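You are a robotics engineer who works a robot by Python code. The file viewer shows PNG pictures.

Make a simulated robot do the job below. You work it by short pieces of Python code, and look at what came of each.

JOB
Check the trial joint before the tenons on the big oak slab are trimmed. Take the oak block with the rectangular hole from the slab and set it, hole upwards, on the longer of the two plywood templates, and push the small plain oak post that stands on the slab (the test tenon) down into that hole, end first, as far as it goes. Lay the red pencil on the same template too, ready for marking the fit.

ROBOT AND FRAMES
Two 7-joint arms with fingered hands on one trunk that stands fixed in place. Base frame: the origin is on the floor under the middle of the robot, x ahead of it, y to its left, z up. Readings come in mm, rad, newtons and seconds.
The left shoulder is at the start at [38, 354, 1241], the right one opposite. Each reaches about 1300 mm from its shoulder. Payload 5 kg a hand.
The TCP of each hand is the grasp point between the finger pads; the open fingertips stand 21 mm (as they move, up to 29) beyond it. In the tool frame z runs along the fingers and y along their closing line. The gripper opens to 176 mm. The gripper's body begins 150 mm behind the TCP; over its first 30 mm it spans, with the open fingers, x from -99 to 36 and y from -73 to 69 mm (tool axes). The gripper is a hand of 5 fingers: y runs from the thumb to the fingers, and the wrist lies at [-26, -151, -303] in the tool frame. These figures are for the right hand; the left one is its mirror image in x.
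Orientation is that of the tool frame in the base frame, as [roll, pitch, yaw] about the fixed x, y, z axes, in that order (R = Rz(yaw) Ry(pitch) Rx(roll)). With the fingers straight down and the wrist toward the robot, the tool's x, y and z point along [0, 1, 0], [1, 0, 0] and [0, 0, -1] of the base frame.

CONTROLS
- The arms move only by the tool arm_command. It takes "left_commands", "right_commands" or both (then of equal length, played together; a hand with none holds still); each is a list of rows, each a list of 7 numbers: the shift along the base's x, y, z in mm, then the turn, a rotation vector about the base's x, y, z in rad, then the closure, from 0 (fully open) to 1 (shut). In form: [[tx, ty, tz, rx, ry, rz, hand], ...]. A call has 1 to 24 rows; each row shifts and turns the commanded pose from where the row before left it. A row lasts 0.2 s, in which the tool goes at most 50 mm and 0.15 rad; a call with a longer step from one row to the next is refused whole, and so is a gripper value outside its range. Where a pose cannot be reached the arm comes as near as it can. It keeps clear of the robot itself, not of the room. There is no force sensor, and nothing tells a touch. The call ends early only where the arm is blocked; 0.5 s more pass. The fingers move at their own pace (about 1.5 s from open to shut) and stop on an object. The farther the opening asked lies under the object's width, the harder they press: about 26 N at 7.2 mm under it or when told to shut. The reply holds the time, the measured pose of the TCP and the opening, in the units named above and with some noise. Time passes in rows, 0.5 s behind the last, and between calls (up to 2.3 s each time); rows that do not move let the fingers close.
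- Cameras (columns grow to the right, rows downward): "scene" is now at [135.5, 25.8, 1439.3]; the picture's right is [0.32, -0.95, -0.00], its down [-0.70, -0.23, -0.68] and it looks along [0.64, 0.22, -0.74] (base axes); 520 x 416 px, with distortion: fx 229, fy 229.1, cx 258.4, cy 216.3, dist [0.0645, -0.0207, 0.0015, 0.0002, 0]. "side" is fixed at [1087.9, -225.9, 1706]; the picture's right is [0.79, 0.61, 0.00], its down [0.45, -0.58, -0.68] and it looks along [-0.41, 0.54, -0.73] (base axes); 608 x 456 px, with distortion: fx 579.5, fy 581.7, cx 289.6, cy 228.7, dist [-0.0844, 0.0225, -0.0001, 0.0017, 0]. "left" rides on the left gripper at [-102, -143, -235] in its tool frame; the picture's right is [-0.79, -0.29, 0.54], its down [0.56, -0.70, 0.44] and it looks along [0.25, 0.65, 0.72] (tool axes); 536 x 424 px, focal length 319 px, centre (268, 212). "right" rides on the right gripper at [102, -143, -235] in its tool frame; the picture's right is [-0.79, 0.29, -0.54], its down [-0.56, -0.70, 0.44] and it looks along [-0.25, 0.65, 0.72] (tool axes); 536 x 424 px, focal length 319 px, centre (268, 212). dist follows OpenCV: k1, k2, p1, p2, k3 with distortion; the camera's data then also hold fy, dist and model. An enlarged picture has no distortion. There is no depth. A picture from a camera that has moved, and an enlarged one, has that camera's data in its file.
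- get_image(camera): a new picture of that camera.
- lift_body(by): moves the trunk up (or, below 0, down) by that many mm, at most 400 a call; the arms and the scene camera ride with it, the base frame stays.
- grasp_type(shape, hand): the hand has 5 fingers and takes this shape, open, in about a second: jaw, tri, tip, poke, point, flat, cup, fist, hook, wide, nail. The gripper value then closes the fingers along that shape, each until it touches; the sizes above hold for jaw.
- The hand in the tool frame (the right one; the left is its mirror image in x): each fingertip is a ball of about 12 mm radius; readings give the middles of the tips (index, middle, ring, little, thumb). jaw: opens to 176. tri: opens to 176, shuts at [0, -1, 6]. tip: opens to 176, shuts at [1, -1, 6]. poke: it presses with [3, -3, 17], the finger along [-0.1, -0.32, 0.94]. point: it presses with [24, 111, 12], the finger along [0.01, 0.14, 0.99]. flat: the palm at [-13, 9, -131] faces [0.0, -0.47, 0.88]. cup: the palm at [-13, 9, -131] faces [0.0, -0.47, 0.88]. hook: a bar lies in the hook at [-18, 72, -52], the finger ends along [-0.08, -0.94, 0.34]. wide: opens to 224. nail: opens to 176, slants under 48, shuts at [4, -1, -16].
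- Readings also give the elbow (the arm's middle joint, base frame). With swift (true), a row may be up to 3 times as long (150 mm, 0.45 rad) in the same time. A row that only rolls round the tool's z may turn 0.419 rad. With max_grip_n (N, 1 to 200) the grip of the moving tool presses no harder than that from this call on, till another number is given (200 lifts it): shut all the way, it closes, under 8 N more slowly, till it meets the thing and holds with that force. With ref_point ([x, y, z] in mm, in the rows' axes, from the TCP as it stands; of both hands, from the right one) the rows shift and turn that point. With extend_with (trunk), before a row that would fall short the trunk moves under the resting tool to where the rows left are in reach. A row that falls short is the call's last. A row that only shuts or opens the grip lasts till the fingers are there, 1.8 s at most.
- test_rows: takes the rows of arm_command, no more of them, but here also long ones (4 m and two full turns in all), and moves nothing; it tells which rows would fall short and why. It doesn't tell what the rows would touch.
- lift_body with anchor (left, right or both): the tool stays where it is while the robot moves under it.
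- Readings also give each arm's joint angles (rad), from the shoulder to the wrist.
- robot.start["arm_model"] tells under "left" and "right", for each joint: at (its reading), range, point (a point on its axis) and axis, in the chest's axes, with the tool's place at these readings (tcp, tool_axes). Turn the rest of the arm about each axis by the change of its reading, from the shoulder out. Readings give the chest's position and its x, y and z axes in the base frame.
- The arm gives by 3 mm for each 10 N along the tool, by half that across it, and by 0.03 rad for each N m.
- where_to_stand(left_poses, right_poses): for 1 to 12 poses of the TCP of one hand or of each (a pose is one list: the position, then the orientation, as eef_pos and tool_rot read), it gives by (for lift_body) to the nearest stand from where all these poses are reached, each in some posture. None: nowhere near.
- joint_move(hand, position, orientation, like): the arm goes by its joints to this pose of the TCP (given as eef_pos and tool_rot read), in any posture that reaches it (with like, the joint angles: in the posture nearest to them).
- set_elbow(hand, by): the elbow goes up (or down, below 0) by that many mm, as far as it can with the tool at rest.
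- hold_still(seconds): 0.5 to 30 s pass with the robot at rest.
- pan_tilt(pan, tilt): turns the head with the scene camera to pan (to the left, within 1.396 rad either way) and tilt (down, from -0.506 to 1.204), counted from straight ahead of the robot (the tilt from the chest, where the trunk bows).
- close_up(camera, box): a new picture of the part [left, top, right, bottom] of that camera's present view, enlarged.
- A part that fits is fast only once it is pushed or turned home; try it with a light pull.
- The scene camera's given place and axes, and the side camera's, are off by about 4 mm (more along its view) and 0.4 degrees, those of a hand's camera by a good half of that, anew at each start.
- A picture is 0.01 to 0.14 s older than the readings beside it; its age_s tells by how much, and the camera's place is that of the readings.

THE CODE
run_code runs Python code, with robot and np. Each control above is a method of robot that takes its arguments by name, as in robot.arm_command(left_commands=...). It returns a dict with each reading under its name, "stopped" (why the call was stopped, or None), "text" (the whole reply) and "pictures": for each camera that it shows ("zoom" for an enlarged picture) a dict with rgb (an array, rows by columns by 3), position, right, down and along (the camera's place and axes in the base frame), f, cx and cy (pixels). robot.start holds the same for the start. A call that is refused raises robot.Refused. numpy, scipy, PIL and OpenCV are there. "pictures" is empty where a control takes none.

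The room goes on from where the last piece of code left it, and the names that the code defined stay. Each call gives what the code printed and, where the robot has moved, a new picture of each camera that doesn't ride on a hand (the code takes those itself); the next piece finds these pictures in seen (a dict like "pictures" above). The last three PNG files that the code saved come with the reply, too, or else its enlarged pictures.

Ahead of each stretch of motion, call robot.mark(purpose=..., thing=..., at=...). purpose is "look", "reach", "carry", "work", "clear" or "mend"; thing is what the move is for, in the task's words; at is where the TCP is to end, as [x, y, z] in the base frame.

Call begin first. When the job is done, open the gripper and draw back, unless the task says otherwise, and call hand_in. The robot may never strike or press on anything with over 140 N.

Request:
begin()

```text
The code runs in /workdir/runs/start0.
time_s: 0.0
left_eef_pos: [599.8, 473.5, 1129.0]
left_tool_rot: [-3.141, -0.002, 1.573]
left_finger_gap: 175.6
left_shape: jaw
left_fingertips: [[-10.9, 100.0, 6.4], [18.7, 99.9, 7.1], [48.1, 100.5, -0.4], [75.4, 97.9, -32.8], [0.2, -100.5, 4.2]]
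left_joint angles: [0.967, 1.004, -0.185, 2.299, 1.192, -1.993, 0.768]
left_elbow: [272.1, 771.6, 1098.7]
right_eef_pos: [657.5, -87.9, 1120.8]
right_tool_rot: [-3.141, 0.003, 1.572]
right_finger_gap: 175.5
right_shape: jaw
right_fingertips: [[11.0, 99.6, 6.4], [-18.8, 99.8, 6.9], [-47.8, 100.5, -0.2], [-75.2, 98.7, -32.3], [-0.2, -100.3, 3.5]]
right_joint angles: [1.532, 0.4, -1.023, 2.101, 1.005, -2.037, 1.363]
right_elbow: [509.4, -520.8, 1207.2]
trunk travel left (down, up): [-400.0, 401.0]
chest position: [36.1, 0.6, 1242.8]
chest axes: [[0.9964, 0.0001, -0.0844], [-0.0002, 1.0, -0.0001], [0.0844, 0.0001, 0.9964]]
head pan, tilt: [0.323, 0.813]
at 0 s; pictures: scene, side
```

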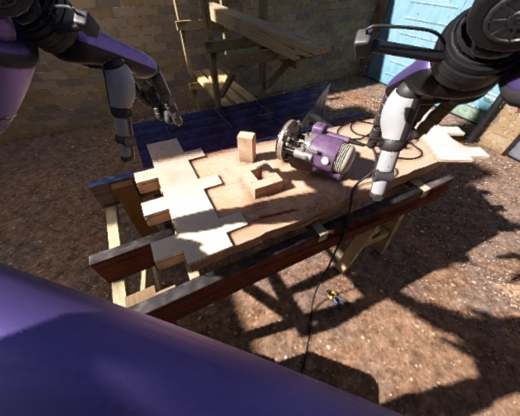

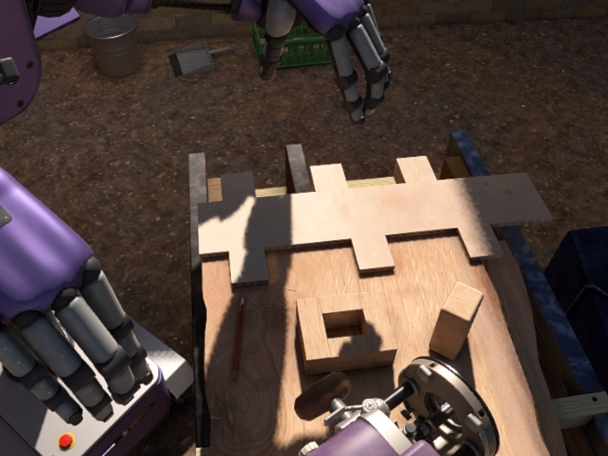

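```python
from PIL import Image
import cv2
print(robot.start.keys())
for k,v in robot.start['pictures'].items():
    print(k,{a:b for a,b in v.items() if a!='rgb'})
print(robot.start['arm_model'])
P0={}
for c in ['left','right']:
    r=robot.get_image(camera=c)
    P0[c]=r['pictures'][c]
    print({a:b for a,b in P0[c].items() if a!='rgb'})
    Image.fromarray(P0[c]['rgb']).resize((1072,848),Image.LANCZOS).save(c+'0.png')
r=robot.close_up(camera='scene',box=[120,80,380,288])
print(r['text'])
Image.fromarray(r['pictures']['zoom']['rgb']).save('z0.png')
print({a:b for a,b in r['pictures']['zoom'].items() if a!='rgb'}, r['pictures']['zoom']['rgb'].shape)
```

```text
dict_keys(['stopped', 'text', 'time_s', 'left_eef_pos', 'left_tool_rot', 'left_finger_gap', 'left_shape', 'left_fingertips', 'left_joint angles', 'left_elbow', 'right_eef_pos', 'right_tool_rot', 'right_finger_gap', 'right_shape', 'right_fingertips', 'right_joint angles', 'right_elbow', 'trunk travel left (down, up)', 'chest position', 'chest axes', 'head pan, tilt', 'pictures', 'arm_model'])
scene {'position': array([ 135.5,   25.8, 1439.3]), 'right': array([ 0.3171, -0.9484, -0.0044]), 'down': array([-0.6984, -0.2304, -0.6776]), 'along': array([ 0.6416,  0.218 , -0.7354]), 'f': 229.0, 'cx': 258.4, 'cy': 216.3, 'fy': 229.1, 'dist': array([ 0.0645, -0.0207,  0.0015,  0.0002,  0.    ]), 'model': 'radial', 'age_s': 0.026}
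right {'position': array([ 514. ,   14.3, 1355.8]), 'right': array([ 0.2873, -0.7901,  0.5415]), 'down': array([-0.7019, -0.5584, -0.4422]), 'along': array([ 0.6518, -0.253 , -0.7149]), 'f': 318.9, 'cx': 268.0, 'cy': 212.0, 'age_s': 0.022}
left {'position': array([ 456.5,  372.2, 1363.3]), 'right': array([-0.2871, -0.7904, -0.5412]), 'down': array([-0.7039,  0.5573, -0.4404]), 'along': array([ 0.6496,  0.2546, -0.7164]), 'f': 318.9, 'cx': 268.0, 'cy': 212.0, 'age_s': 0.052}
side {'position': array([1087.9, -225.9, 1706. ]), 'right': array([0.7948, 0.6068, 0.    ]), 'down': array([ 0.4459, -0.584 , -0.6784]), 'along': array([-0.4117,  0.5392, -0.7347]), 'f': 579.5, 'cx': 289.6, 'cy': 228.7, 'fy': 581.7, 'dist': array([-0.0844,  0.0225, -0.0001,  0.0017,  0.    ]), 'model': 'radial', 'age_s': 0.096}
{'left': {'at': [0.96744, 1.00356, -0.18553, 2.29877, 1.19223, -1.99264, 0.7676], 'range': [[-1.15192, 2.96706], [-0.40143, 2.56563], [-2.56563, 2.56563], [0.03491, 2.51327], [-2.86234, 2.86234], [-2.00713, 2.00713], [-3.00197, 3.00197]], 'point': [[2.2, 268.2, -0.6], [2.2, 354.0, -0.5], [69.1, 480.3, -45.2], [250.0, 771.4, -122.7], [309.3, 698.4, -3.3], [374.1, 499.4, 229.9], [411.3, 499.5, 189.4]], 'axis': [[0.0, -1.0, -0.0001], [0.5556, -0.0001, 0.8315], [-0.4467, -0.8434, 0.2984], [0.5868, -0.528, -0.6139], [-0.2069, 0.6352, -0.7441], [-0.5105, -0.7189, -0.4718], [-0.6767, -0.0026, 0.7362]], 'slides': [False, False, False, False, False, False, False], 'tcp': [553.6, 474.0, -56.7], 'tool_axes': [[-0.001, 1.0, 0.0026], [0.9952, 0.0007, 0.0974], [0.0974, 0.0027, -0.9952]]}, 'right': {'at': [1.53327, 0.39951, -1.02224, 2.10068, 1.00444, -2.0361, 1.36293], 'range': [[-1.15192, 2.96706], [-0.40143, 2.56563], [-2.56563, 2.56563], [0.03491, 2.51327], [-2.86234, 2.86234], [-2.00713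, 2.00713], [-3.00197, 3.00197]], 'point': [[2.2, -268.5, -0.6], [2.2, -354.3, -0.6], [140.1, -412.5, -3.8], [474.6, -519.5, 7.6], [485.3, -388.3, 83.4], [432.4, -114.2, 225.7], [469.7, -114.2, 185.3]], 'axis': [[0.0, -1.0, -0.0001], [-0.0232, 0.0001, -0.9997], [0.921, -0.3889, -0.0214], [-0.183, -0.4805, 0.8577], [-0.1687, 0.8748, 0.4541], [0.7192, -0.2058, 0.6637], [0.6781, -0.0005, -0.735]], 'slides': [False, False, False, False, False, False, False], 'tcp': [612.5, -88.1, -60.5], 'tool_axes': [[0.0, 1.0, -0.0007], [0.9951, 0.0001, 0.0993], [0.0993, -0.0007, -0.9951]]}}
{'position': array([ 456.5,  372.2, 1363.3]), 'right': array([-0.2871, -0.7904, -0.5412]), 'down': array([-0.7039,  0.5573, -0.4404]), 'along': array([ 0.6496,  0.2546, -0.7164]), 'f': 318.9, 'cx': 268.0, 'cy': 212.0, 'age_s': 0.052}
{'position': array([ 514. ,   14.3, 1355.8]), 'right': array([ 0.2873, -0.7901,  0.5415]), 'down': array([-0.7019, -0.5584, -0.4422]), 'along': array([ 0.6518, -0.253 , -0.7149]), 'f': 318.9, 'cx': 268.0, 'cy': 212.0, 'age_s': 0.022}
2.03 times; it has an f, cx and cy of its own
{'position': array([ 135.5,   25.8, 1439.3]), 'right': array([ 0.3171, -0.9484, -0.0044]), 'down': array([-0.6984, -0.2304, -0.6776]), 'along': array([ 0.6416,  0.218 , -0.7354]), 'f': 465.8, 'cx': 276.3, 'cy': 272.5, 'age_s': 0.026} (417, 520, 3)
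at 0 s; pictures: left0.png, right0.png, z0.png
```

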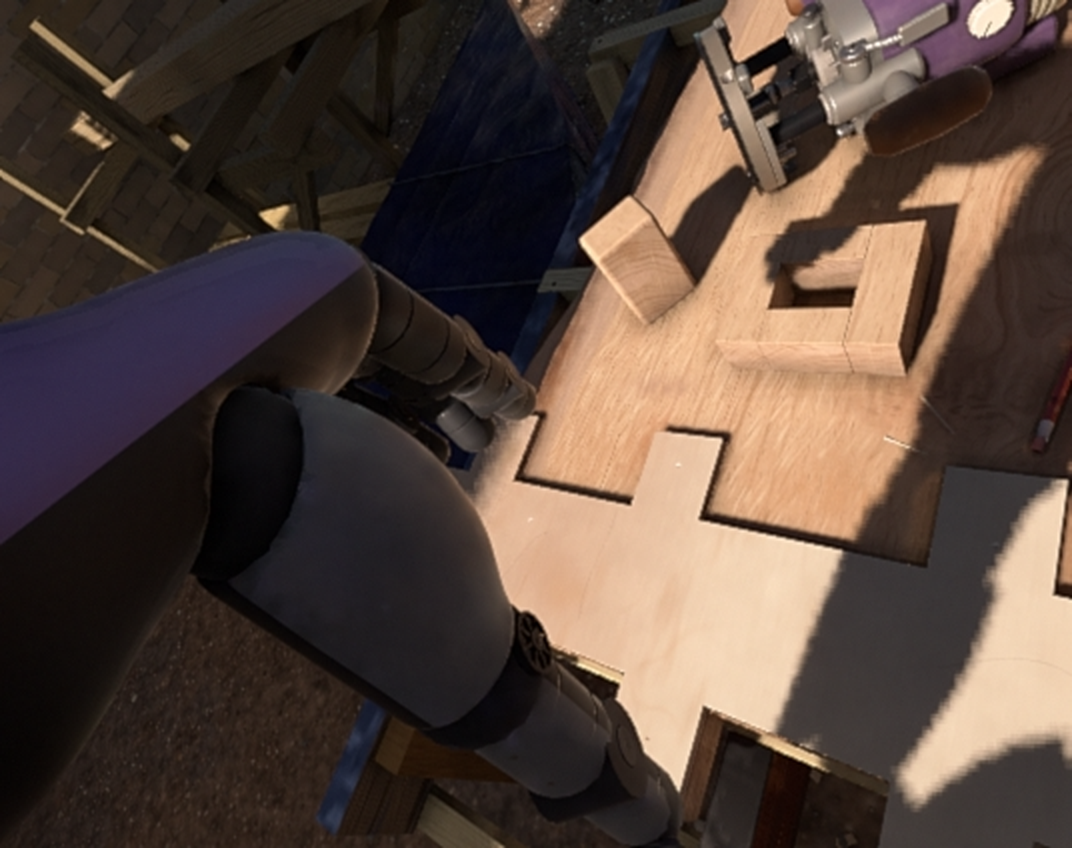

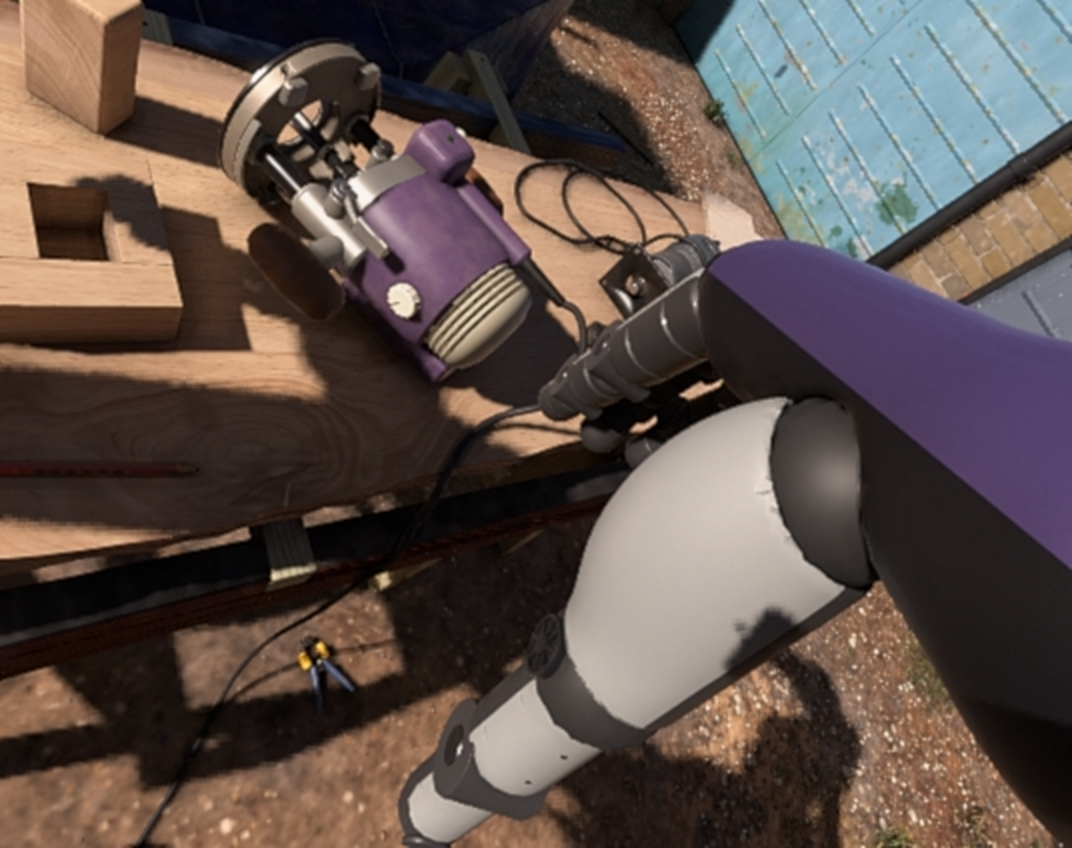

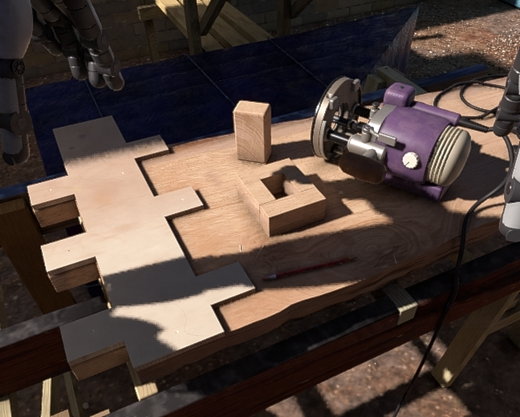

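```python
Z={}
def zoom(name,cam,box,scale=2):
    r=robot.close_up(camera=cam,box=box)
    p=r['pictures']['zoom']; Z[name]=p
    im=Image.fromarray(p['rgb']); im=im.resize((im.width*scale,im.height*scale),Image.BICUBIC); im.save(name+'.png')
    print(name,r['text'],{a:b for a,b in p.items() if a!='rgb'},p['rgb'].shape)
    return p
zoom('sc_far','scene',[390,100,520,204])
zoom('sd_blk','side',[280,260,500,425])
zoom('sc_blk','scene',[215,120,315,200])
```

```text
sc_far 4.13 times; it has an f, cx and cy of its own {'position': array([ 135.5,   25.8, 1439.3]), 'right': array([ 0.3171, -0.9484, -0.0044]), 'down': array([-0.6984, -0.2304, -0.6776]), 'along': array([ 0.6416,  0.218 , -0.7354]), 'f': 945.1, 'cx': -519.3, 'cy': 467.3, 'age_s': 0.026} (417, 520, 3)
sd_blk 2.70 times; it has an f, cx and cy of its own {'position': array([1087.9, -225.9, 1706. ]), 'right': array([0.7948, 0.6068, 0.    ]), 'down': array([ 0.4459, -0.584 , -0.6784]), 'along': array([-0.4117,  0.5392, -0.7347]), 'f': 1565.8, 'cx': 27.8, 'cy': -84.4, 'age_s': 0.096} (454, 608, 3)
sc_blk 5.22 times; it has an f, cx and cy of its own {'position': array([ 135.5,   25.8, 1439.3]), 'right': array([ 0.3171, -0.9484, -0.0044]), 'down': array([-0.6984, -0.2304, -0.6776]), 'along': array([ 0.6416,  0.218 , -0.7354]), 'f': 1194.8, 'cx': 226.0, 'cy': 499.8, 'age_s': 0.026} (417, 520, 3)
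at 0 s; pictures: sc_far.png, sd_blk.png, sc_blk.png
```

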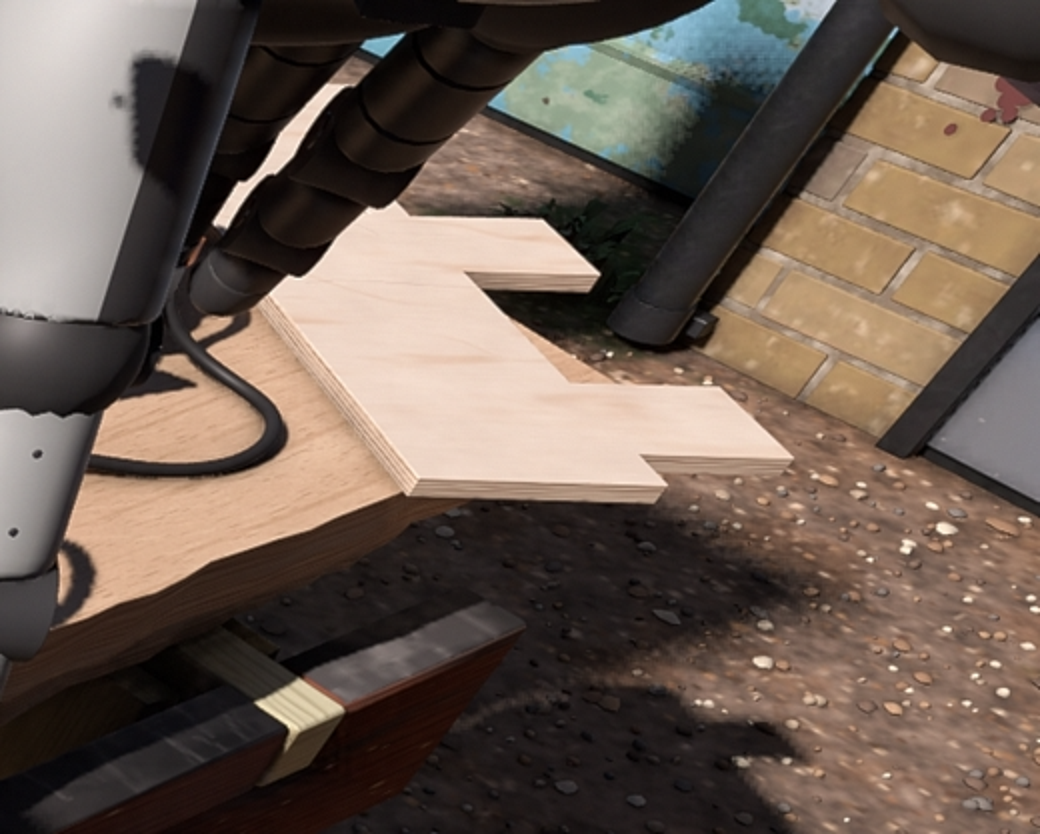

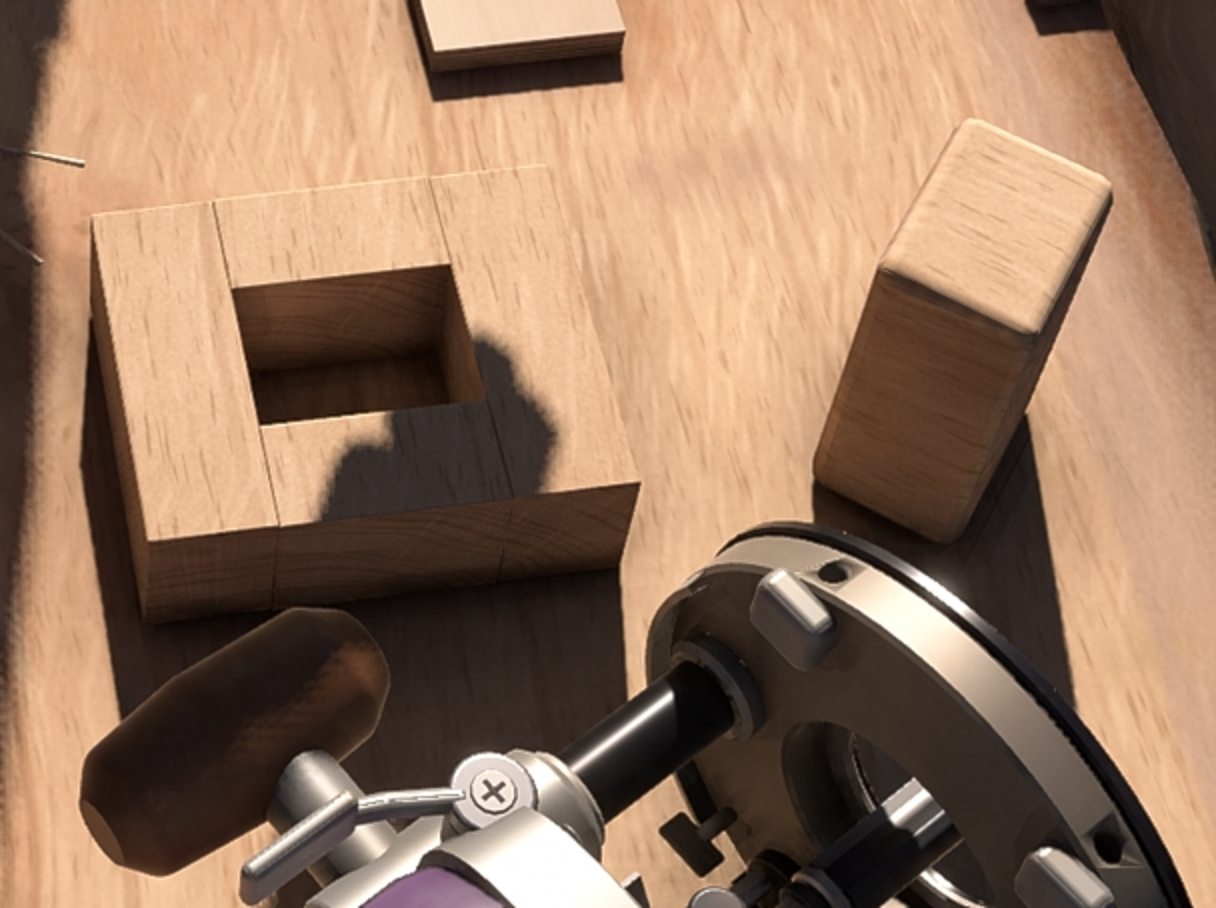

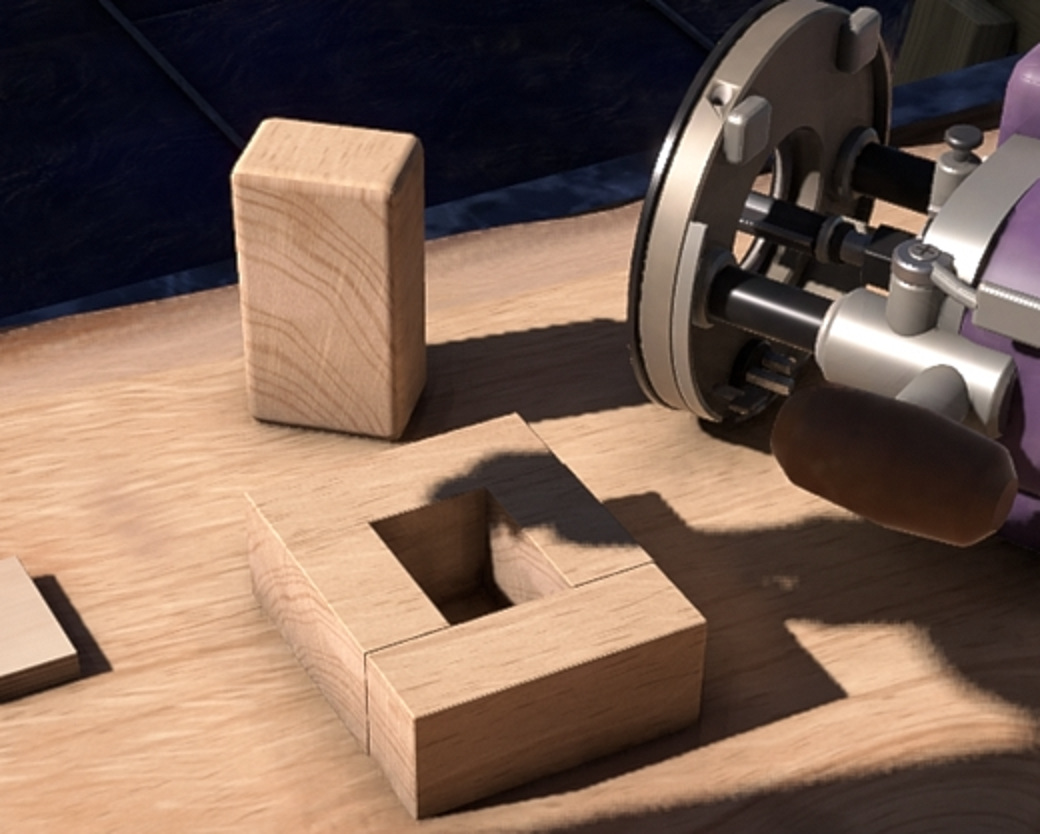

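```python
zoom('l_blk','left',[280,80,480,238])
zoom('r_blk','right',[0,0,220,174])
zoom('sd_pen','side',[170,250,350,385])
```

```text
l_blk 2.68 times; it has an f, cx and cy of its own {'position': array([ 456.5,  372.2, 1363.3]), 'right': array([-0.2871, -0.7904, -0.5412]), 'down': array([-0.7039,  0.5573, -0.4404]), 'along': array([ 0.6496,  0.2546, -0.7164]), 'f': 854.6, 'cx': -32.2, 'cy': 354.0, 'age_s': 0.052} (424, 536, 3)
r_blk 2.44 times; it has an f, cx and cy of its own {'position': array([ 514. ,   14.3, 1355.8]), 'right': array([ 0.2873, -0.7901,  0.5415]), 'down': array([-0.7019, -0.5584, -0.4422]), 'along': array([ 0.6518, -0.253 , -0.7149]), 'f': 776.9, 'cx': 652.9, 'cy': 516.5, 'age_s': 0.022} (424, 536, 3)
sd_pen 3.34 times; it has an f, cx and cy of its own {'position': array([1087.9, -225.9, 1706. ]), 'right': array([0.7948, 0.6068, 0.    ]), 'down': array([ 0.4459, -0.584 , -0.6784]), 'along': array([-0.4117,  0.5392, -0.7347]), 'f': 1933.6, 'cx': 404.4, 'cy': -70.9, 'age_s': 0.096} (454, 608, 3)
at 0 s; pictures: l_blk.png, r_blk.png, sd_pen.png
```

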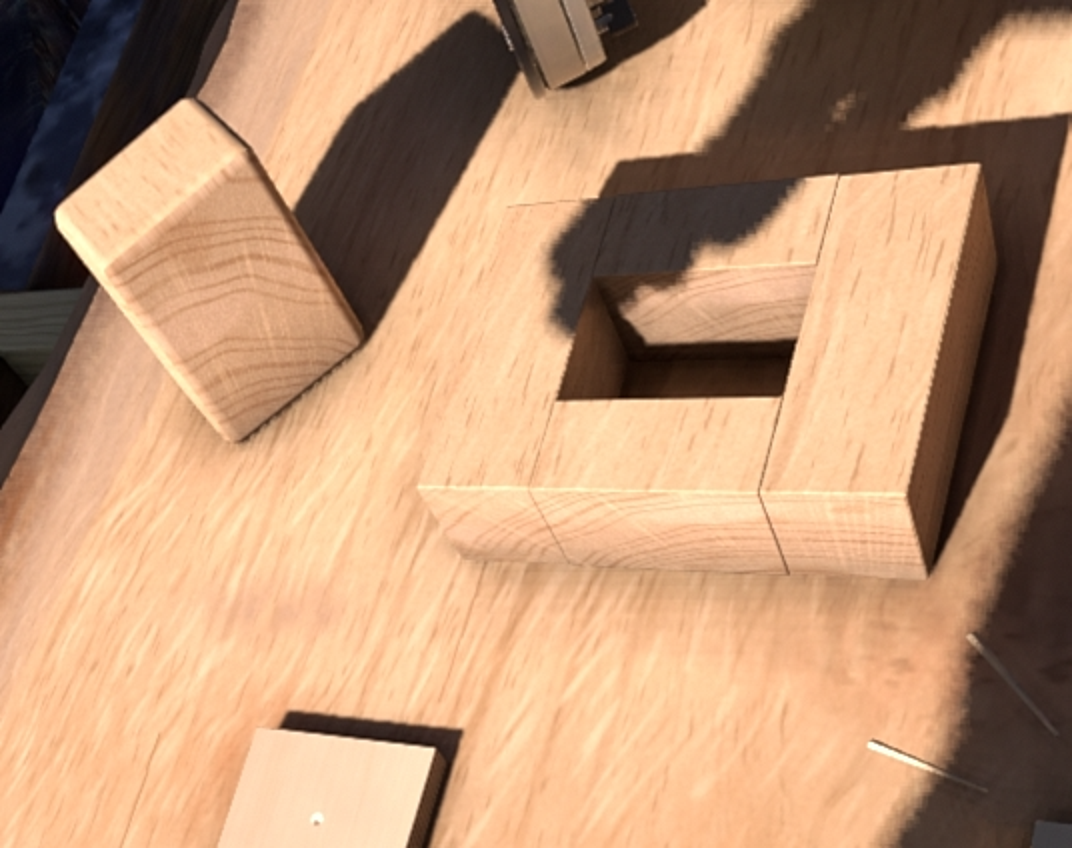

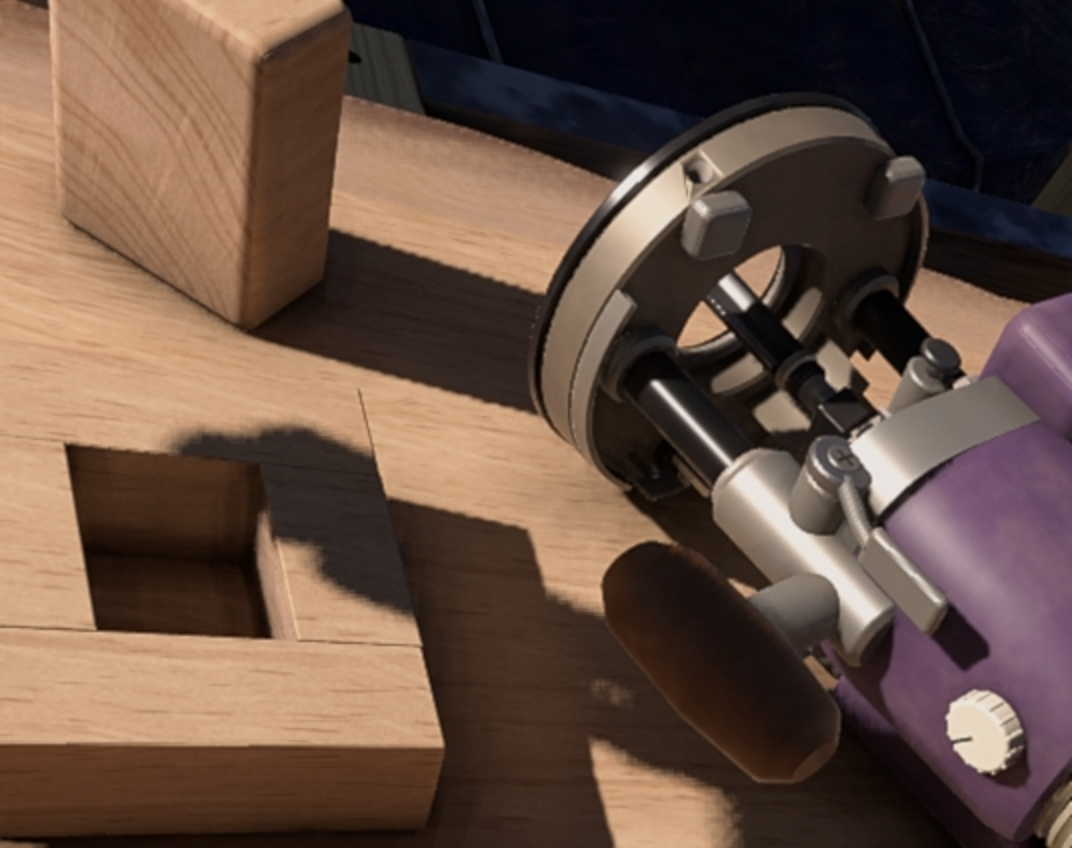

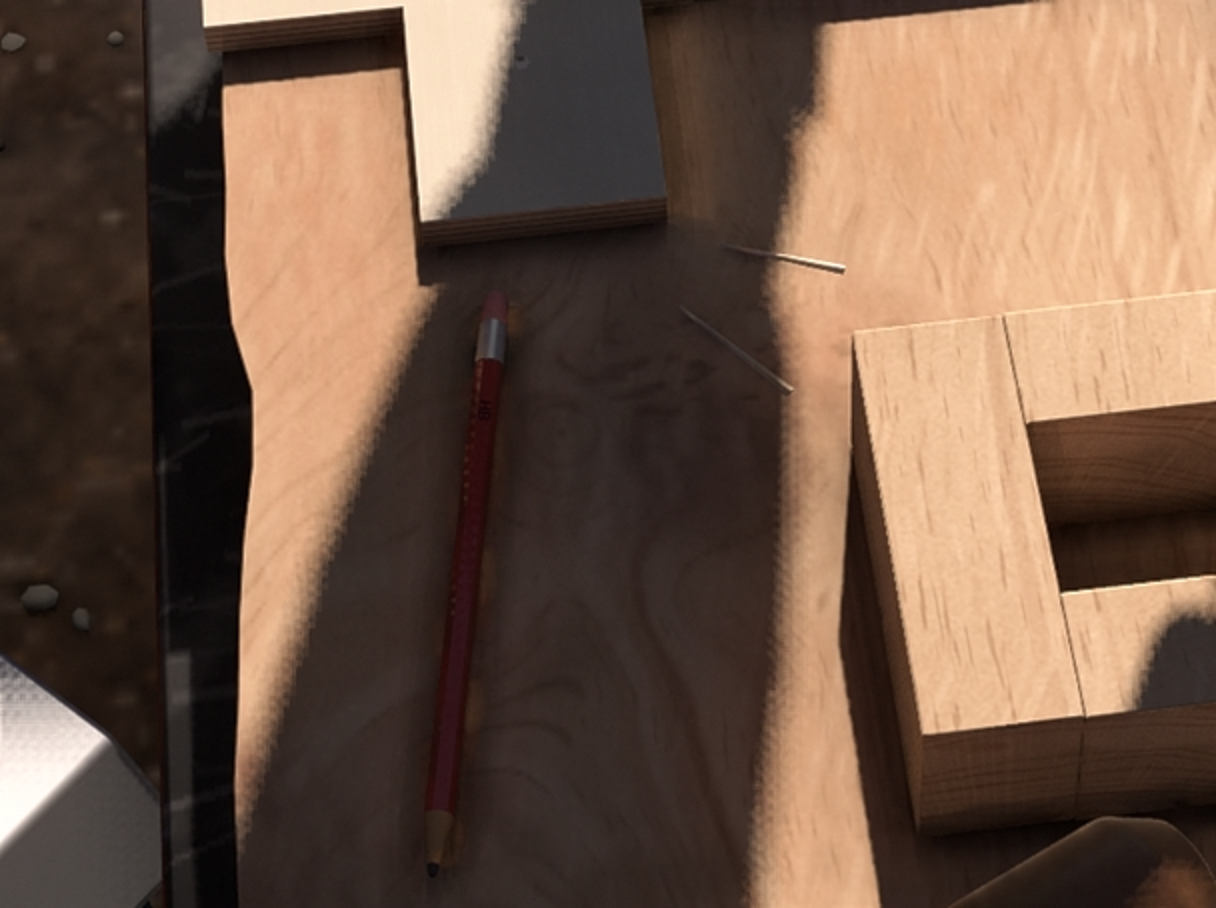

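```python
from scipy.spatial.transform import Rotation as Rot
from scipy.optimize import least_squares
np.set_printoptions(precision=1,suppress=True,linewidth=150)
def ray(p,uv,s=2):
    u,v=uv[0]/s,uv[1]/s
    x=(u-p['cx'])/p['f']; y=(v-p['cy'])/p.get('fy',p['f'])
    if 'dist' in p:
        x,y=cv2.undistortPoints(np.array([[[x,y]]],float),np.eye(3),p['dist'])[0,0]
    d=p['right']*x+p['down']*y+p['along']
    return p['position'],d/np.linalg.norm(d)
def tri(obs):
    A=np.zeros((3,3));b=np.zeros(3);R=[]
    for n,uv in obs.items():
        o,d=ray(Z[n],uv); M=np.eye(3)-np.outer(d,d); A+=M;b+=M@o;R.append((o,M))
    x=np.linalg.solve(A,b)
    return x,[round(float(np.linalg.norm(M@(x-o))),1) for o,M in R]
def onz(p,uv,z,s=2):
    o,d=ray(p,uv,s); return o+d*(z-o[2])/d[2]
def proj(p,X,s=2):
    X=np.atleast_2d(X)-p['position']
    x=X@p['right']/(X@p['along']); y=X@p['down']/(X@p['along'])
    if 'dist' in p:
        k1,k2,p1,p2,k3=p['dist']; r2=x*x+y*y; k=1+k1*r2+k2*r2*r2
        x,y=x*k+2*p1*x*y+p2*(r2+2*x*x), y*k+p1*(r2+2*y*y)+2*p2*x*y
    return np.stack([x*p['f']+p['cx'],y*p.get('fy',p['f'])+p['cy']],1)*s
OBS={
'A':dict(sd_blk=(91,215),sc_blk=(415,716),l_blk=(907,494)),
'B':dict(sd_blk=(147,541),sc_blk=(706,620),l_blk=(979,163),r_blk=(444,746)),
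'C':dict(sd_blk=(640,483),sc_blk=(516,413),l_blk=(508,207),r_blk=(359,390)),
'D':dict(sd_blk=(547,165),sc_blk=(245,492),l_blk=(418,487)),
'a':dict(sd_blk=(232,289),sc_blk=(449,625),l_blk=(782,397),r_blk=(95,630)),
'b':dict(sd_blk=(260,426),sc_blk=(574,587),l_blk=(816,264),r_blk=(298,640)),
'c':dict(sd_blk=(486,401),sc_blk=(487,489),l_blk=(594,277),r_blk=(259,463)),
'd':dict(sd_blk=(451,264),sc_blk=(369,522),l_blk=(557,401),r_blk=(65,443)),
'A0':dict(sc_blk=(417,818),l_blk=(927,579)),
'B0':dict(sd_blk=(144,622),sc_blk=(699,720),r_blk=(428,828),l_blk=(997,262)),
'T1':dict(sd_blk=(432,53),sc_blk=(78,653),l_blk=(436,747)),
'T2':dict(sd_blk=(625,31),sc_blk=(18,557),l_blk=(258,728)),
'p_nr':dict(sd_blk=(874,270),sc_blk=(391,194),l_blk=(247,150),r_blk=(260,60)),
'p_nl':dict(sd_blk=(968,115),sc_blk=(229,173),l_blk=(102,272)),
'p_fl':dict(sd_blk=(1117,183),sc_blk=(266,115),l_blk=(50,212)),
'p_fr':dict(sd_blk=(1037,338),sc_blk=(422,134),l_blk=(191,93)),
'p_nr0':dict(sd_blk=(811,478),sc_blk=(397,442),l_blk=(366,341),r_blk=(246,332)),
'p_nl0':dict(sc_blk=(250,419),l_blk=(234,446),r_blk=(61,216)),
'p_fr0':dict(sd_blk=(953,548),r_blk=(325,279)),
}
X={}
for k,o in OBS.items():
    X[k],e=tri(o); print(k,X[k],e)
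for a,b in ['AB','BC','CD','DA','ab','bc','cd','da',('p_nr','p_nl'),('p_nl','p_fl'),('p_fl','p_fr'),('p_fr','p_nr')]:
    v=X[b]-X[a]; print(a,b,np.linalg.norm(v).round(1),np.degrees(np.arctan2(v[1],v[0])).round(1))
```

```text
A [739.2 244.7 889.9] [3.1, 0.7, 2.5]
B [823.6 160.5 889.9] [3.3, 0.3, 1.8, 2.5]
C [928.5 265.7 889.3] [3.0, 0.9, 2.6, 2.7]
D [844.3 350.5 889.2] [2.7, 0.4, 3.0]
a [791.9 248.4 889.3] [3.3, 0.6, 2.3, 2.4]
b [827.5 212.4 889.4] [3.7, 0.5, 2.2, 2.4]
c [876.8 262.  889.1] [3.2, 0.3, 2.4, 1.9]
d [841.4 297.7 889.3] [3.4, 0.4, 2.7, 2.4]
A0 [736.9 243.5 842.8] [0.5, 0.5]
B0 [823.7 159.8 841.8] [4.0, 0.3, 3.2, 2.4]
T1 [776.1 395.  851.3] [2.3, 0.3, 2.5]
T2 [824.5 444.1 850.7] [2.8, 0.2, 2.9]
p_nr [960.3 328.8 956.8] [1.1, 1.5, 1.8, 1.9]
p_nl [955.5 396.1 957.2] [1.7, 1.4, 2.9]
p_fl [1002.1  399.3  958.1] [1.3, 1.7, 2.8]
p_fr [1006.8  333.   958.5] [2.7, 1.4, 3.6]
p_nr0 [961.3 329.  841.5] [2.9, 0.8, 2.7, 2.7]
p_nl0 [957.1 394.7 840.4] [2.5, 2.3, 2.2]
p_fr0 [1008.6  331.8  843.9] [2.9, 2.9]
A B 119.1 -44.9
B C 148.6 45.1
C D 119.5 134.8
D A 149.1 -134.8
a b 50.6 -45.3
b c 70.0 45.1
c d 50.3 134.9
d a 69.8 -135.1
p_nr p_nl 67.5 94.1
p_nl p_fl 46.7 3.9
p_fl p_fr 66.4 -86.0
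p_fr p_nr 46.7 -174.9
at 0 s; pictures: none, as the robot has not moved
```

```python
zoom('sd_tpl','side',[180,100,570,392])
zoom('sc_tpl','scene',[110,125,290,269])
zoom('r_far','right',[270,70,430,196])
```

```text
sd_tpl 1.53 times; it has an f, cx and cy of its own {'position': array([1087.9, -225.9, 1706. ]), 'right': array([0.8, 0.6, 0. ]), 'down': array([ 0.4, -0.6, -0.7]), 'along': array([-0.4,  0.5, -0.7]), 'f': 884.6, 'cx': 169.6, 'cy': 199.9, 'age_s': 0.096} (454, 608, 3)
sc_tpl 2.92 times; it has an f, cx and cy of its own {'position': array([ 135.5,   25.8, 1439.3]), 'right': array([ 0.3, -0.9, -0. ]), 'down': array([-0.7, -0.2, -0.7]), 'along': array([ 0.6,  0.2, -0.7]), 'f': 669.0, 'cx': 425.8, 'cy': 264.1, 'age_s': 0.026} (417, 520, 3)
r_far 3.35 times; it has an f, cx and cy of its own {'position': array([ 514. ,   14.3, 1355.8]), 'right': array([ 0.3, -0.8,  0.5]), 'down': array([-0.7, -0.6, -0.4]), 'along': array([ 0.7, -0.3, -0.7]), 'f': 1068.2, 'cx': -6.7, 'cy': 476.7, 'age_s': 0.022} (424, 536, 3)
at 0 s; pictures: sd_tpl.png, sc_tpl.png, r_far.png
```

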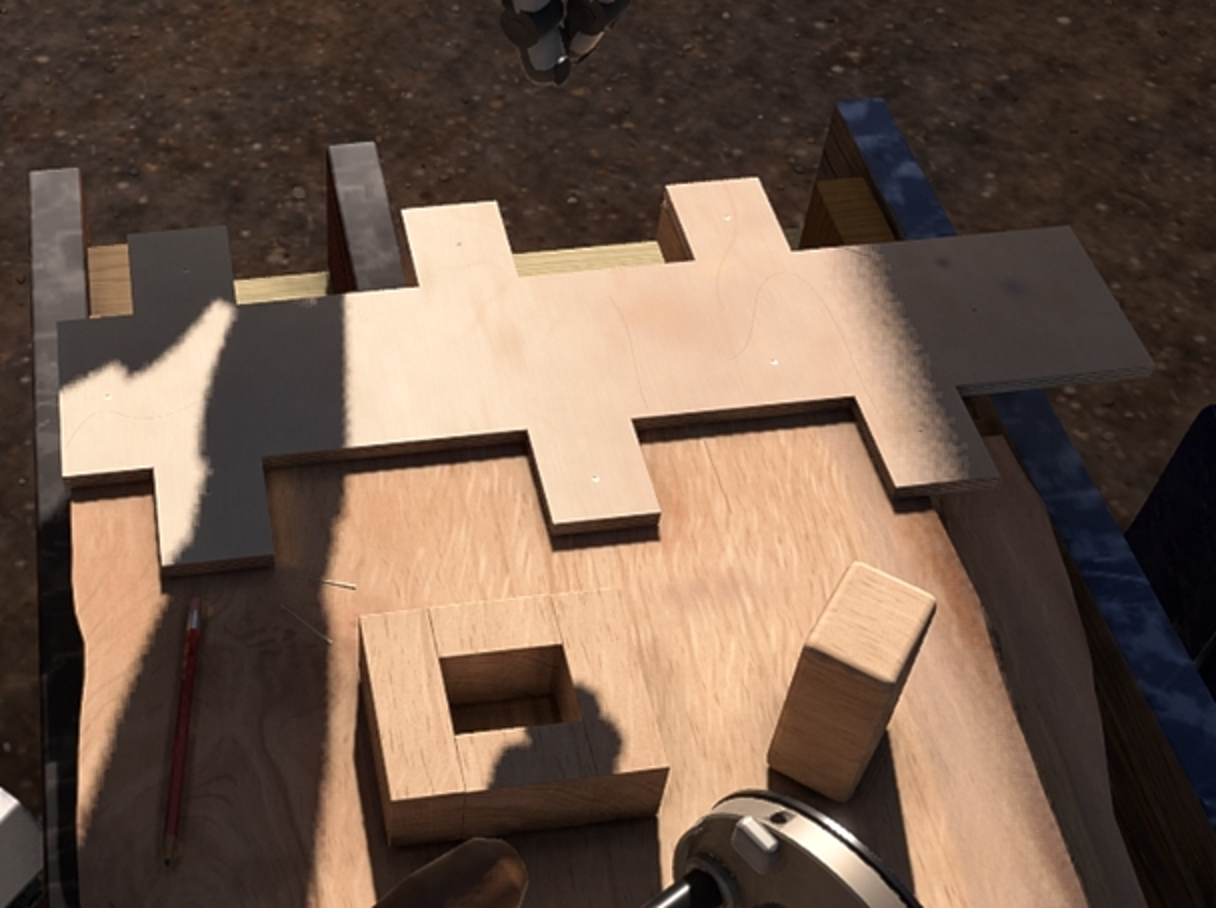

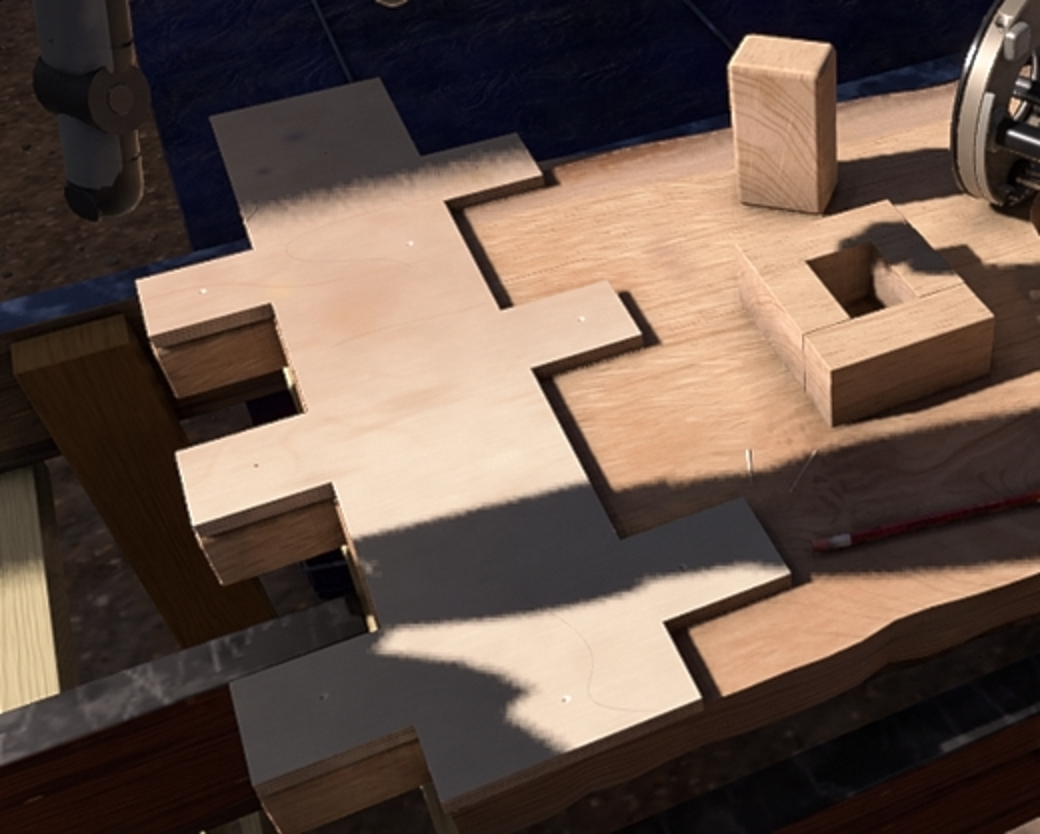

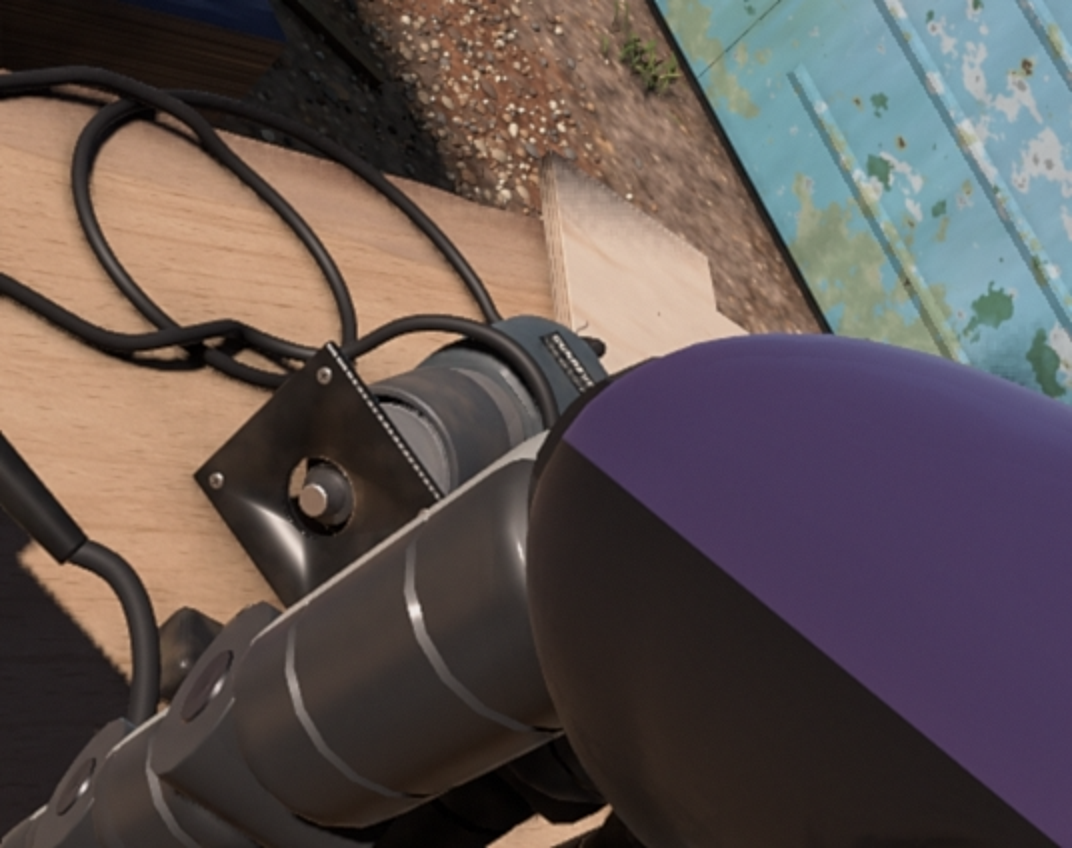

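```python
np.set_printoptions(precision=3,suppress=True,linewidth=150)
for c in ['left','right']: Z[c+'0']=P0[c]
OBS.update({
't1':dict(sd_tpl=(57,322),sc_tpl=(444,804)),
't2':dict(sd_tpl=(62,478),sc_tpl=(702,699)),
't3':dict(sd_tpl=(153,468),sc_tpl=(665,622)),
't4':dict(sd_tpl=(162,566),sc_tpl=(791,574),left0=(1067,479)),
't5':dict(sd_tpl=(273,554),sc_tpl=(747,499),left0=(946,466)),
't6':dict(sd_tpl=(263,458),sc_tpl=(622,540),left0=(926,567)),
't7':dict(sd_tpl=(527,430),sc_tpl=(532,369),left0=(701,519)),
't8':dict(sd_tpl=(633,419),sc_tpl=(499,309),left0=(631,504)),
't9':dict(sd_tpl=(854,396),sc_tpl=(444,201),left0=(515,480)),
't10':dict(sd_tpl=(896,488),sc_tpl=(544,175)),
't11':dict(sd_tpl=(999,477),sc_tpl=(517,133)),
't12':dict(sd_tpl=(956,386),sc_tpl=(420,156)),
't13':dict(sd_tpl=(1154,366),sc_tpl=(381,78)),
't14':dict(sd_tpl=(1070,226),sc_tpl=(209,117)),
't15':dict(sd_tpl=(792,251),sc_tpl=(252,249)),
't16':dict(sd_tpl=(758,177),sc_tpl=(136,281)),
't17':dict(sd_tpl=(666,185),sc_tpl=(150,338)),
't18':dict(sd_tpl=(694,260),sc_tpl=(272,303)),
't19':dict(sd_tpl=(519,277),sc_tpl=(306,413),left0=(623,674)),
't20':dict(sd_tpl=(497,201),sc_tpl=(176,453)),
't21':dict(sd_tpl=(402,210),sc_tpl=(195,526)),
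't22':dict(sd_tpl=(418,287),sc_tpl=(333,482),left0=(704,707)),
't23':dict(sd_tpl=(235,305),sc_tpl=(379,630)),
't24':dict(sd_tpl=(226,226),sc_tpl=(230,684)),
't25':dict(sd_tpl=(128,235),sc_tpl=(256,785)),
't26':dict(sd_tpl=(133,315),sc_tpl=(413,727)),
'n1':dict(sd_tpl=(595,479),sc_tpl=(582,319),l_blk=(317,819)),
'n2':dict(sd_tpl=(774,362),sc_tpl=(410,243),left0=(530,519)),
'n3':dict(sd_tpl=(108,397),sc_tpl=(566,699)),
})
cam_of=lambda n: 'side' if n.startswith('sd') else 'scene' if n.startswith('sc') else 'left' if n.startswith('l') else 'right'
cams=['side','scene','left','right']
def corr(p,c):
    q=dict(p); R=Rot.from_rotvec(c[3:]).as_matrix()
    q['position']=p['position']+c[:3]
    for k in ['right','down','along']: q[k]=R@p[k]
    return q
keys=list(OBS)
x0=np.concatenate([np.zeros(24)]+[tri(OBS[k])[0] for k in keys])
tplk=[k for k in keys if k[0] in 'tT']
def res(x):
    C={c:x[6*i:6*i+6] for i,c in enumerate(cams)}
    r=[]
    for c in cams:
        s=1 if c in('side','scene') else .6
        r+=list(C[c][:3]/(3*s))+list(C[c][3:]/(0.005*s))
    cp={n:corr(Z[n],C[cam_of(n)]) for n in Z}
    Pt={}
    for i,k in enumerate(keys):
        Xk=x[24+3*i:27+3*i]; Pt[k]=Xk
        for n,uv in OBS[k].items():
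            r+=list((proj(cp[n],Xk)[0]-uv)/(5 if k.startswith('p_') else 1.2))
    z=np.array([Pt[k][2] for k in tplk]); r+=list((z-z.mean())/0.5)
    z=np.array([Pt[k][2] for k in 'ABCDabcd']); r+=list((z-z.mean())/0.3)
    return np.array(r)
s=least_squares(res,x0,x_scale=np.r_[np.tile([1,1,1,.002,.002,.002],4),np.ones(len(x0)-24)])
CC={c:s.x[6*i:6*i+6] for i,c in enumerate(cams)}
print(CC, np.sqrt(np.mean(s.fun**2)))
X={k:s.x[24+3*i:27+3*i] for i,k in enumerate(keys)}
for k in keys: print(k,X[k].round(1))
ZC={n:corr(Z[n],CC[cam_of(n)]) for n in Z}
print('near len',np.linalg.norm(X['t1']-X['t14']))
zt=np.mean([X[k][2] for k in tplk])
print('far',onz(ZC['sc_far'],(416,480),zt),onz(ZC['sc_far'],(666,484),zt),onz(ZC['sc_far'],(268,297),zt),onz(ZC['r_far'],(552,152),zt),onz(ZC['r_far'],(707,257),zt),onz(ZC['sc_far'],(330,84),zt))
```

```text
{'side': array([ 0.971, -2.305,  1.796, -0.003,  0.002,  0.004]), 'scene': array([ 4.299,  1.79 , -1.384, -0.002,  0.003, -0.001]), 'left': array([-1.167, -0.292,  0.88 , -0.001, -0.001, -0.001]), 'right': array([-0.73 ,  0.478, -1.028,  0.002,  0.002,  0.   ])} 0.498240769002846
A [737.7 241.9 889.8]
B [821.7 158.9 889.8]
C [926.2 263.8 889.4]
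D [842.5 347.6 889.5]
a [789.7 246.5 889.7]
b [825.3 210.8 889.6]
c [874.5 260.3 889.5]
d [839.  295.7 889.6]
A0 [737.5 242.2 841.6]
B0 [821.7 158.2 842. ]
T1 [774.3 391.9 851.5]
T2 [822.4 440.8 851.2]
p_nr [957.7 326.9 956.6]
p_nl [953.5 393.4 956.8]
p_fl [1000.1  396.6  957.6]
p_fr [1005.1  330.8  958.1]
p_nr0 [958.8 327.  841.7]
p_nl0 [955.  393.3 841. ]
p_fr0 [1005.6  330.6  842.1]
t1 [407.3 334.1 851.3]
t2 [506.8 235.5 851.3]
t3 [548.  275.7 851.6]
t4 [604.1 220.8 851.5]
t5 [652.1 268.5 851.3]
t6 [597.6 325.  851.3]
t7 [718.3 446.8 851.5]
t8 [767.9 497.6 851.6]
t9 [872.8 602.7 851.5]
t10 [929.5 547.3 851.4]
t11 [977.  595.7 851.4]
t12 [922.2 653.  851.4]
t13 [1019.6  749.6  851.5]
t14 [920.4 851.  851.3]
t15 [773.9 705.5 851.5]
t16 [715.7 762.3 851.4]
t17 [666.1 712.1 851.4]
t18 [723.8 653.9 851.6]
t19 [634.1 565.6 851.3]
t20 [576.5 622.3 851.4]
t21 [527.4 571.5 851.5]
t22 [584.1 513.6 851.5]
t23 [493.1 423.6 851.3]
t24 [436.  480.7 851.4]
t25 [386.8 429.8 851.5]
t26 [443.  372.6 851.1]
n1 [775.8 438.9 852. ]
n2 [816.5 598.5 852.4]
n3 [483.4 304.  852.1]
near len 728.3867019990792
far [1206.792 -438.235  851.408] [1244.134 -564.184  851.408] [1392.793 -387.241  851.408] [1734.003 -295.445  851.408] [1770.963 -418.483  851.408] [1730.993 -466.306  851.408]
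at 0 s; pictures: none, as the robot has not moved
```

```python
def zoomc(name,cam,box,scale=2):
    r=robot.close_up(camera=cam,box=box)
    p=r['pictures']['zoom']; Z[name]=p; ZC[name]=corr(p,CC[cam]) if cam in('side','scene') else p
    im=Image.fromarray(p['rgb']); im=im.resize((im.width*scale,im.height*scale),Image.BICUBIC); im.save(name+'.png')
    return ZC[name]
def tric(obs):
    A=np.zeros((3,3));b=np.zeros(3);R=[]
    for n,uv in obs.items():
        o,d=ray(ZC[n],uv); M=np.eye(3)-np.outer(d,d); A+=M;b+=M@o;R.append((o,M))
    x=np.linalg.solve(A,b)
    return x.round(1),[round(float(np.linalg.norm(M@(x-o))),1) for o,M in R]
print('handle c',tric(dict(sd_blk=(236,742),sc_blk=(893,465),r_blk=(720,662),left0=(927,111))))
print('handle e1',tric(dict(sd_blk=(355,655),sc_blk=(782,432),r_blk=(632,568),left0=(873,142))))
print('handle e2',tric(dict(sd_blk=(100,835),sc_blk=(1003,503),r_blk=(812,758),left0=(985,82))))
print('disk hole',tric(dict(sd_blk=(835,572),sc_blk=(718,100),r_blk=(697,175))))
print('disk lug',tric(dict(sd_blk=(795,615),sc_blk=(748,128),r_blk=(718,222))))
print('disk lug2',tric(dict(sd_blk=(1065,880),sc_blk=(862,35),r_blk=(897,186))))
print('screw',tric(dict(sd_blk=(494,790),sc_blk=(921,251),r_blk=(843,456))))
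print('hole bottom c',tric(dict(sc_blk=(491,582),r_blk=(254,561),l_blk=(627,358))))
print('pencil tip',tric(dict(sd_pen=(432,876),right0=(199,470))))
print('pencil eraser',tric(dict(sd_pen=(496,293),sc_tpl=(812,547),left0=(1037,452))))
# vertical depth of hole at corner d seen from the side
for z in [852,850,848,846,844,842]:
    print(z,proj(ZC['sd_blk'],[*X['d'][:2],z]).round(0),proj(ZC['l_blk'],[*X['c'][:2],z]).round(0),proj(ZC['r_blk'],[*X['c'][:2],z]).round(0))
zoomc('sd_hole','side',[300,290,400,365])
zoomc('sc_pen','scene',[230,175,310,239])
p=zoom('l_post','left',[280,90,360,170]); ZC['l_post']=corr(p,CC['left'])
```

```text
handle c (array([887.1, 107.9, 925.7]), [0.9, 1.0, 1.6, 2.0])
handle e1 (array([898. , 149.8, 924. ]), [1.0, 2.5, 1.7, 2.0])
handle e2 (array([875. ,  65.8, 925.9]), [1.3, 0.4, 1.2, 1.0])
disk hole (array([999.7, 207.8, 994.8]), [0.3, 0.3, 0.4])
disk lug (array([996.4, 195.1, 987.3]), [0.5, 0.5, 0.1])
disk lug2 (array([1081.1,  169.6,  989.2]), [1.8, 1.2, 0.9])
screw (array([958. , 117.7, 970. ]), [0.4, 0.3, 0.3])
hole bottom c (array([875.4, 259.6, 842.3]), [1.6, 0.8, 0.9])
pencil tip (array([734.3,  76.8, 843.4]), [0.3, 0.3])
pencil eraser (array([632.4, 218.5, 844.7]), [0.3, 0.1, 0.3])
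852 [[440. 331.]] [[621. 343.]] [[254. 542.]]
850 [[440. 335.]] [[623. 346.]] [[254. 545.]]
848 [[439. 338.]] [[624. 349.]] [[253. 549.]]
846 [[438. 342.]] [[626. 353.]] [[253. 553.]]
844 [[438. 345.]] [[627. 356.]] [[253. 557.]]
842 [[437. 349.]] [[628. 359.]] [[252. 561.]]
l_post 5.30 times; it has an f, cx and cy of its own {'position': array([ 456.5,  372.2, 1363.3]), 'right': array([-0.287, -0.79 , -0.541]), 'down': array([-0.704,  0.557, -0.44 ]), 'along': array([ 0.65 ,  0.255, -0.716]), 'f': 1690.0, 'cx': -7.6, 'cy': 646.6, 'age_s': 0.052} (424, 536, 3)
at 0 s; pictures: sd_hole.png, sc_pen.png, l_post.png
```

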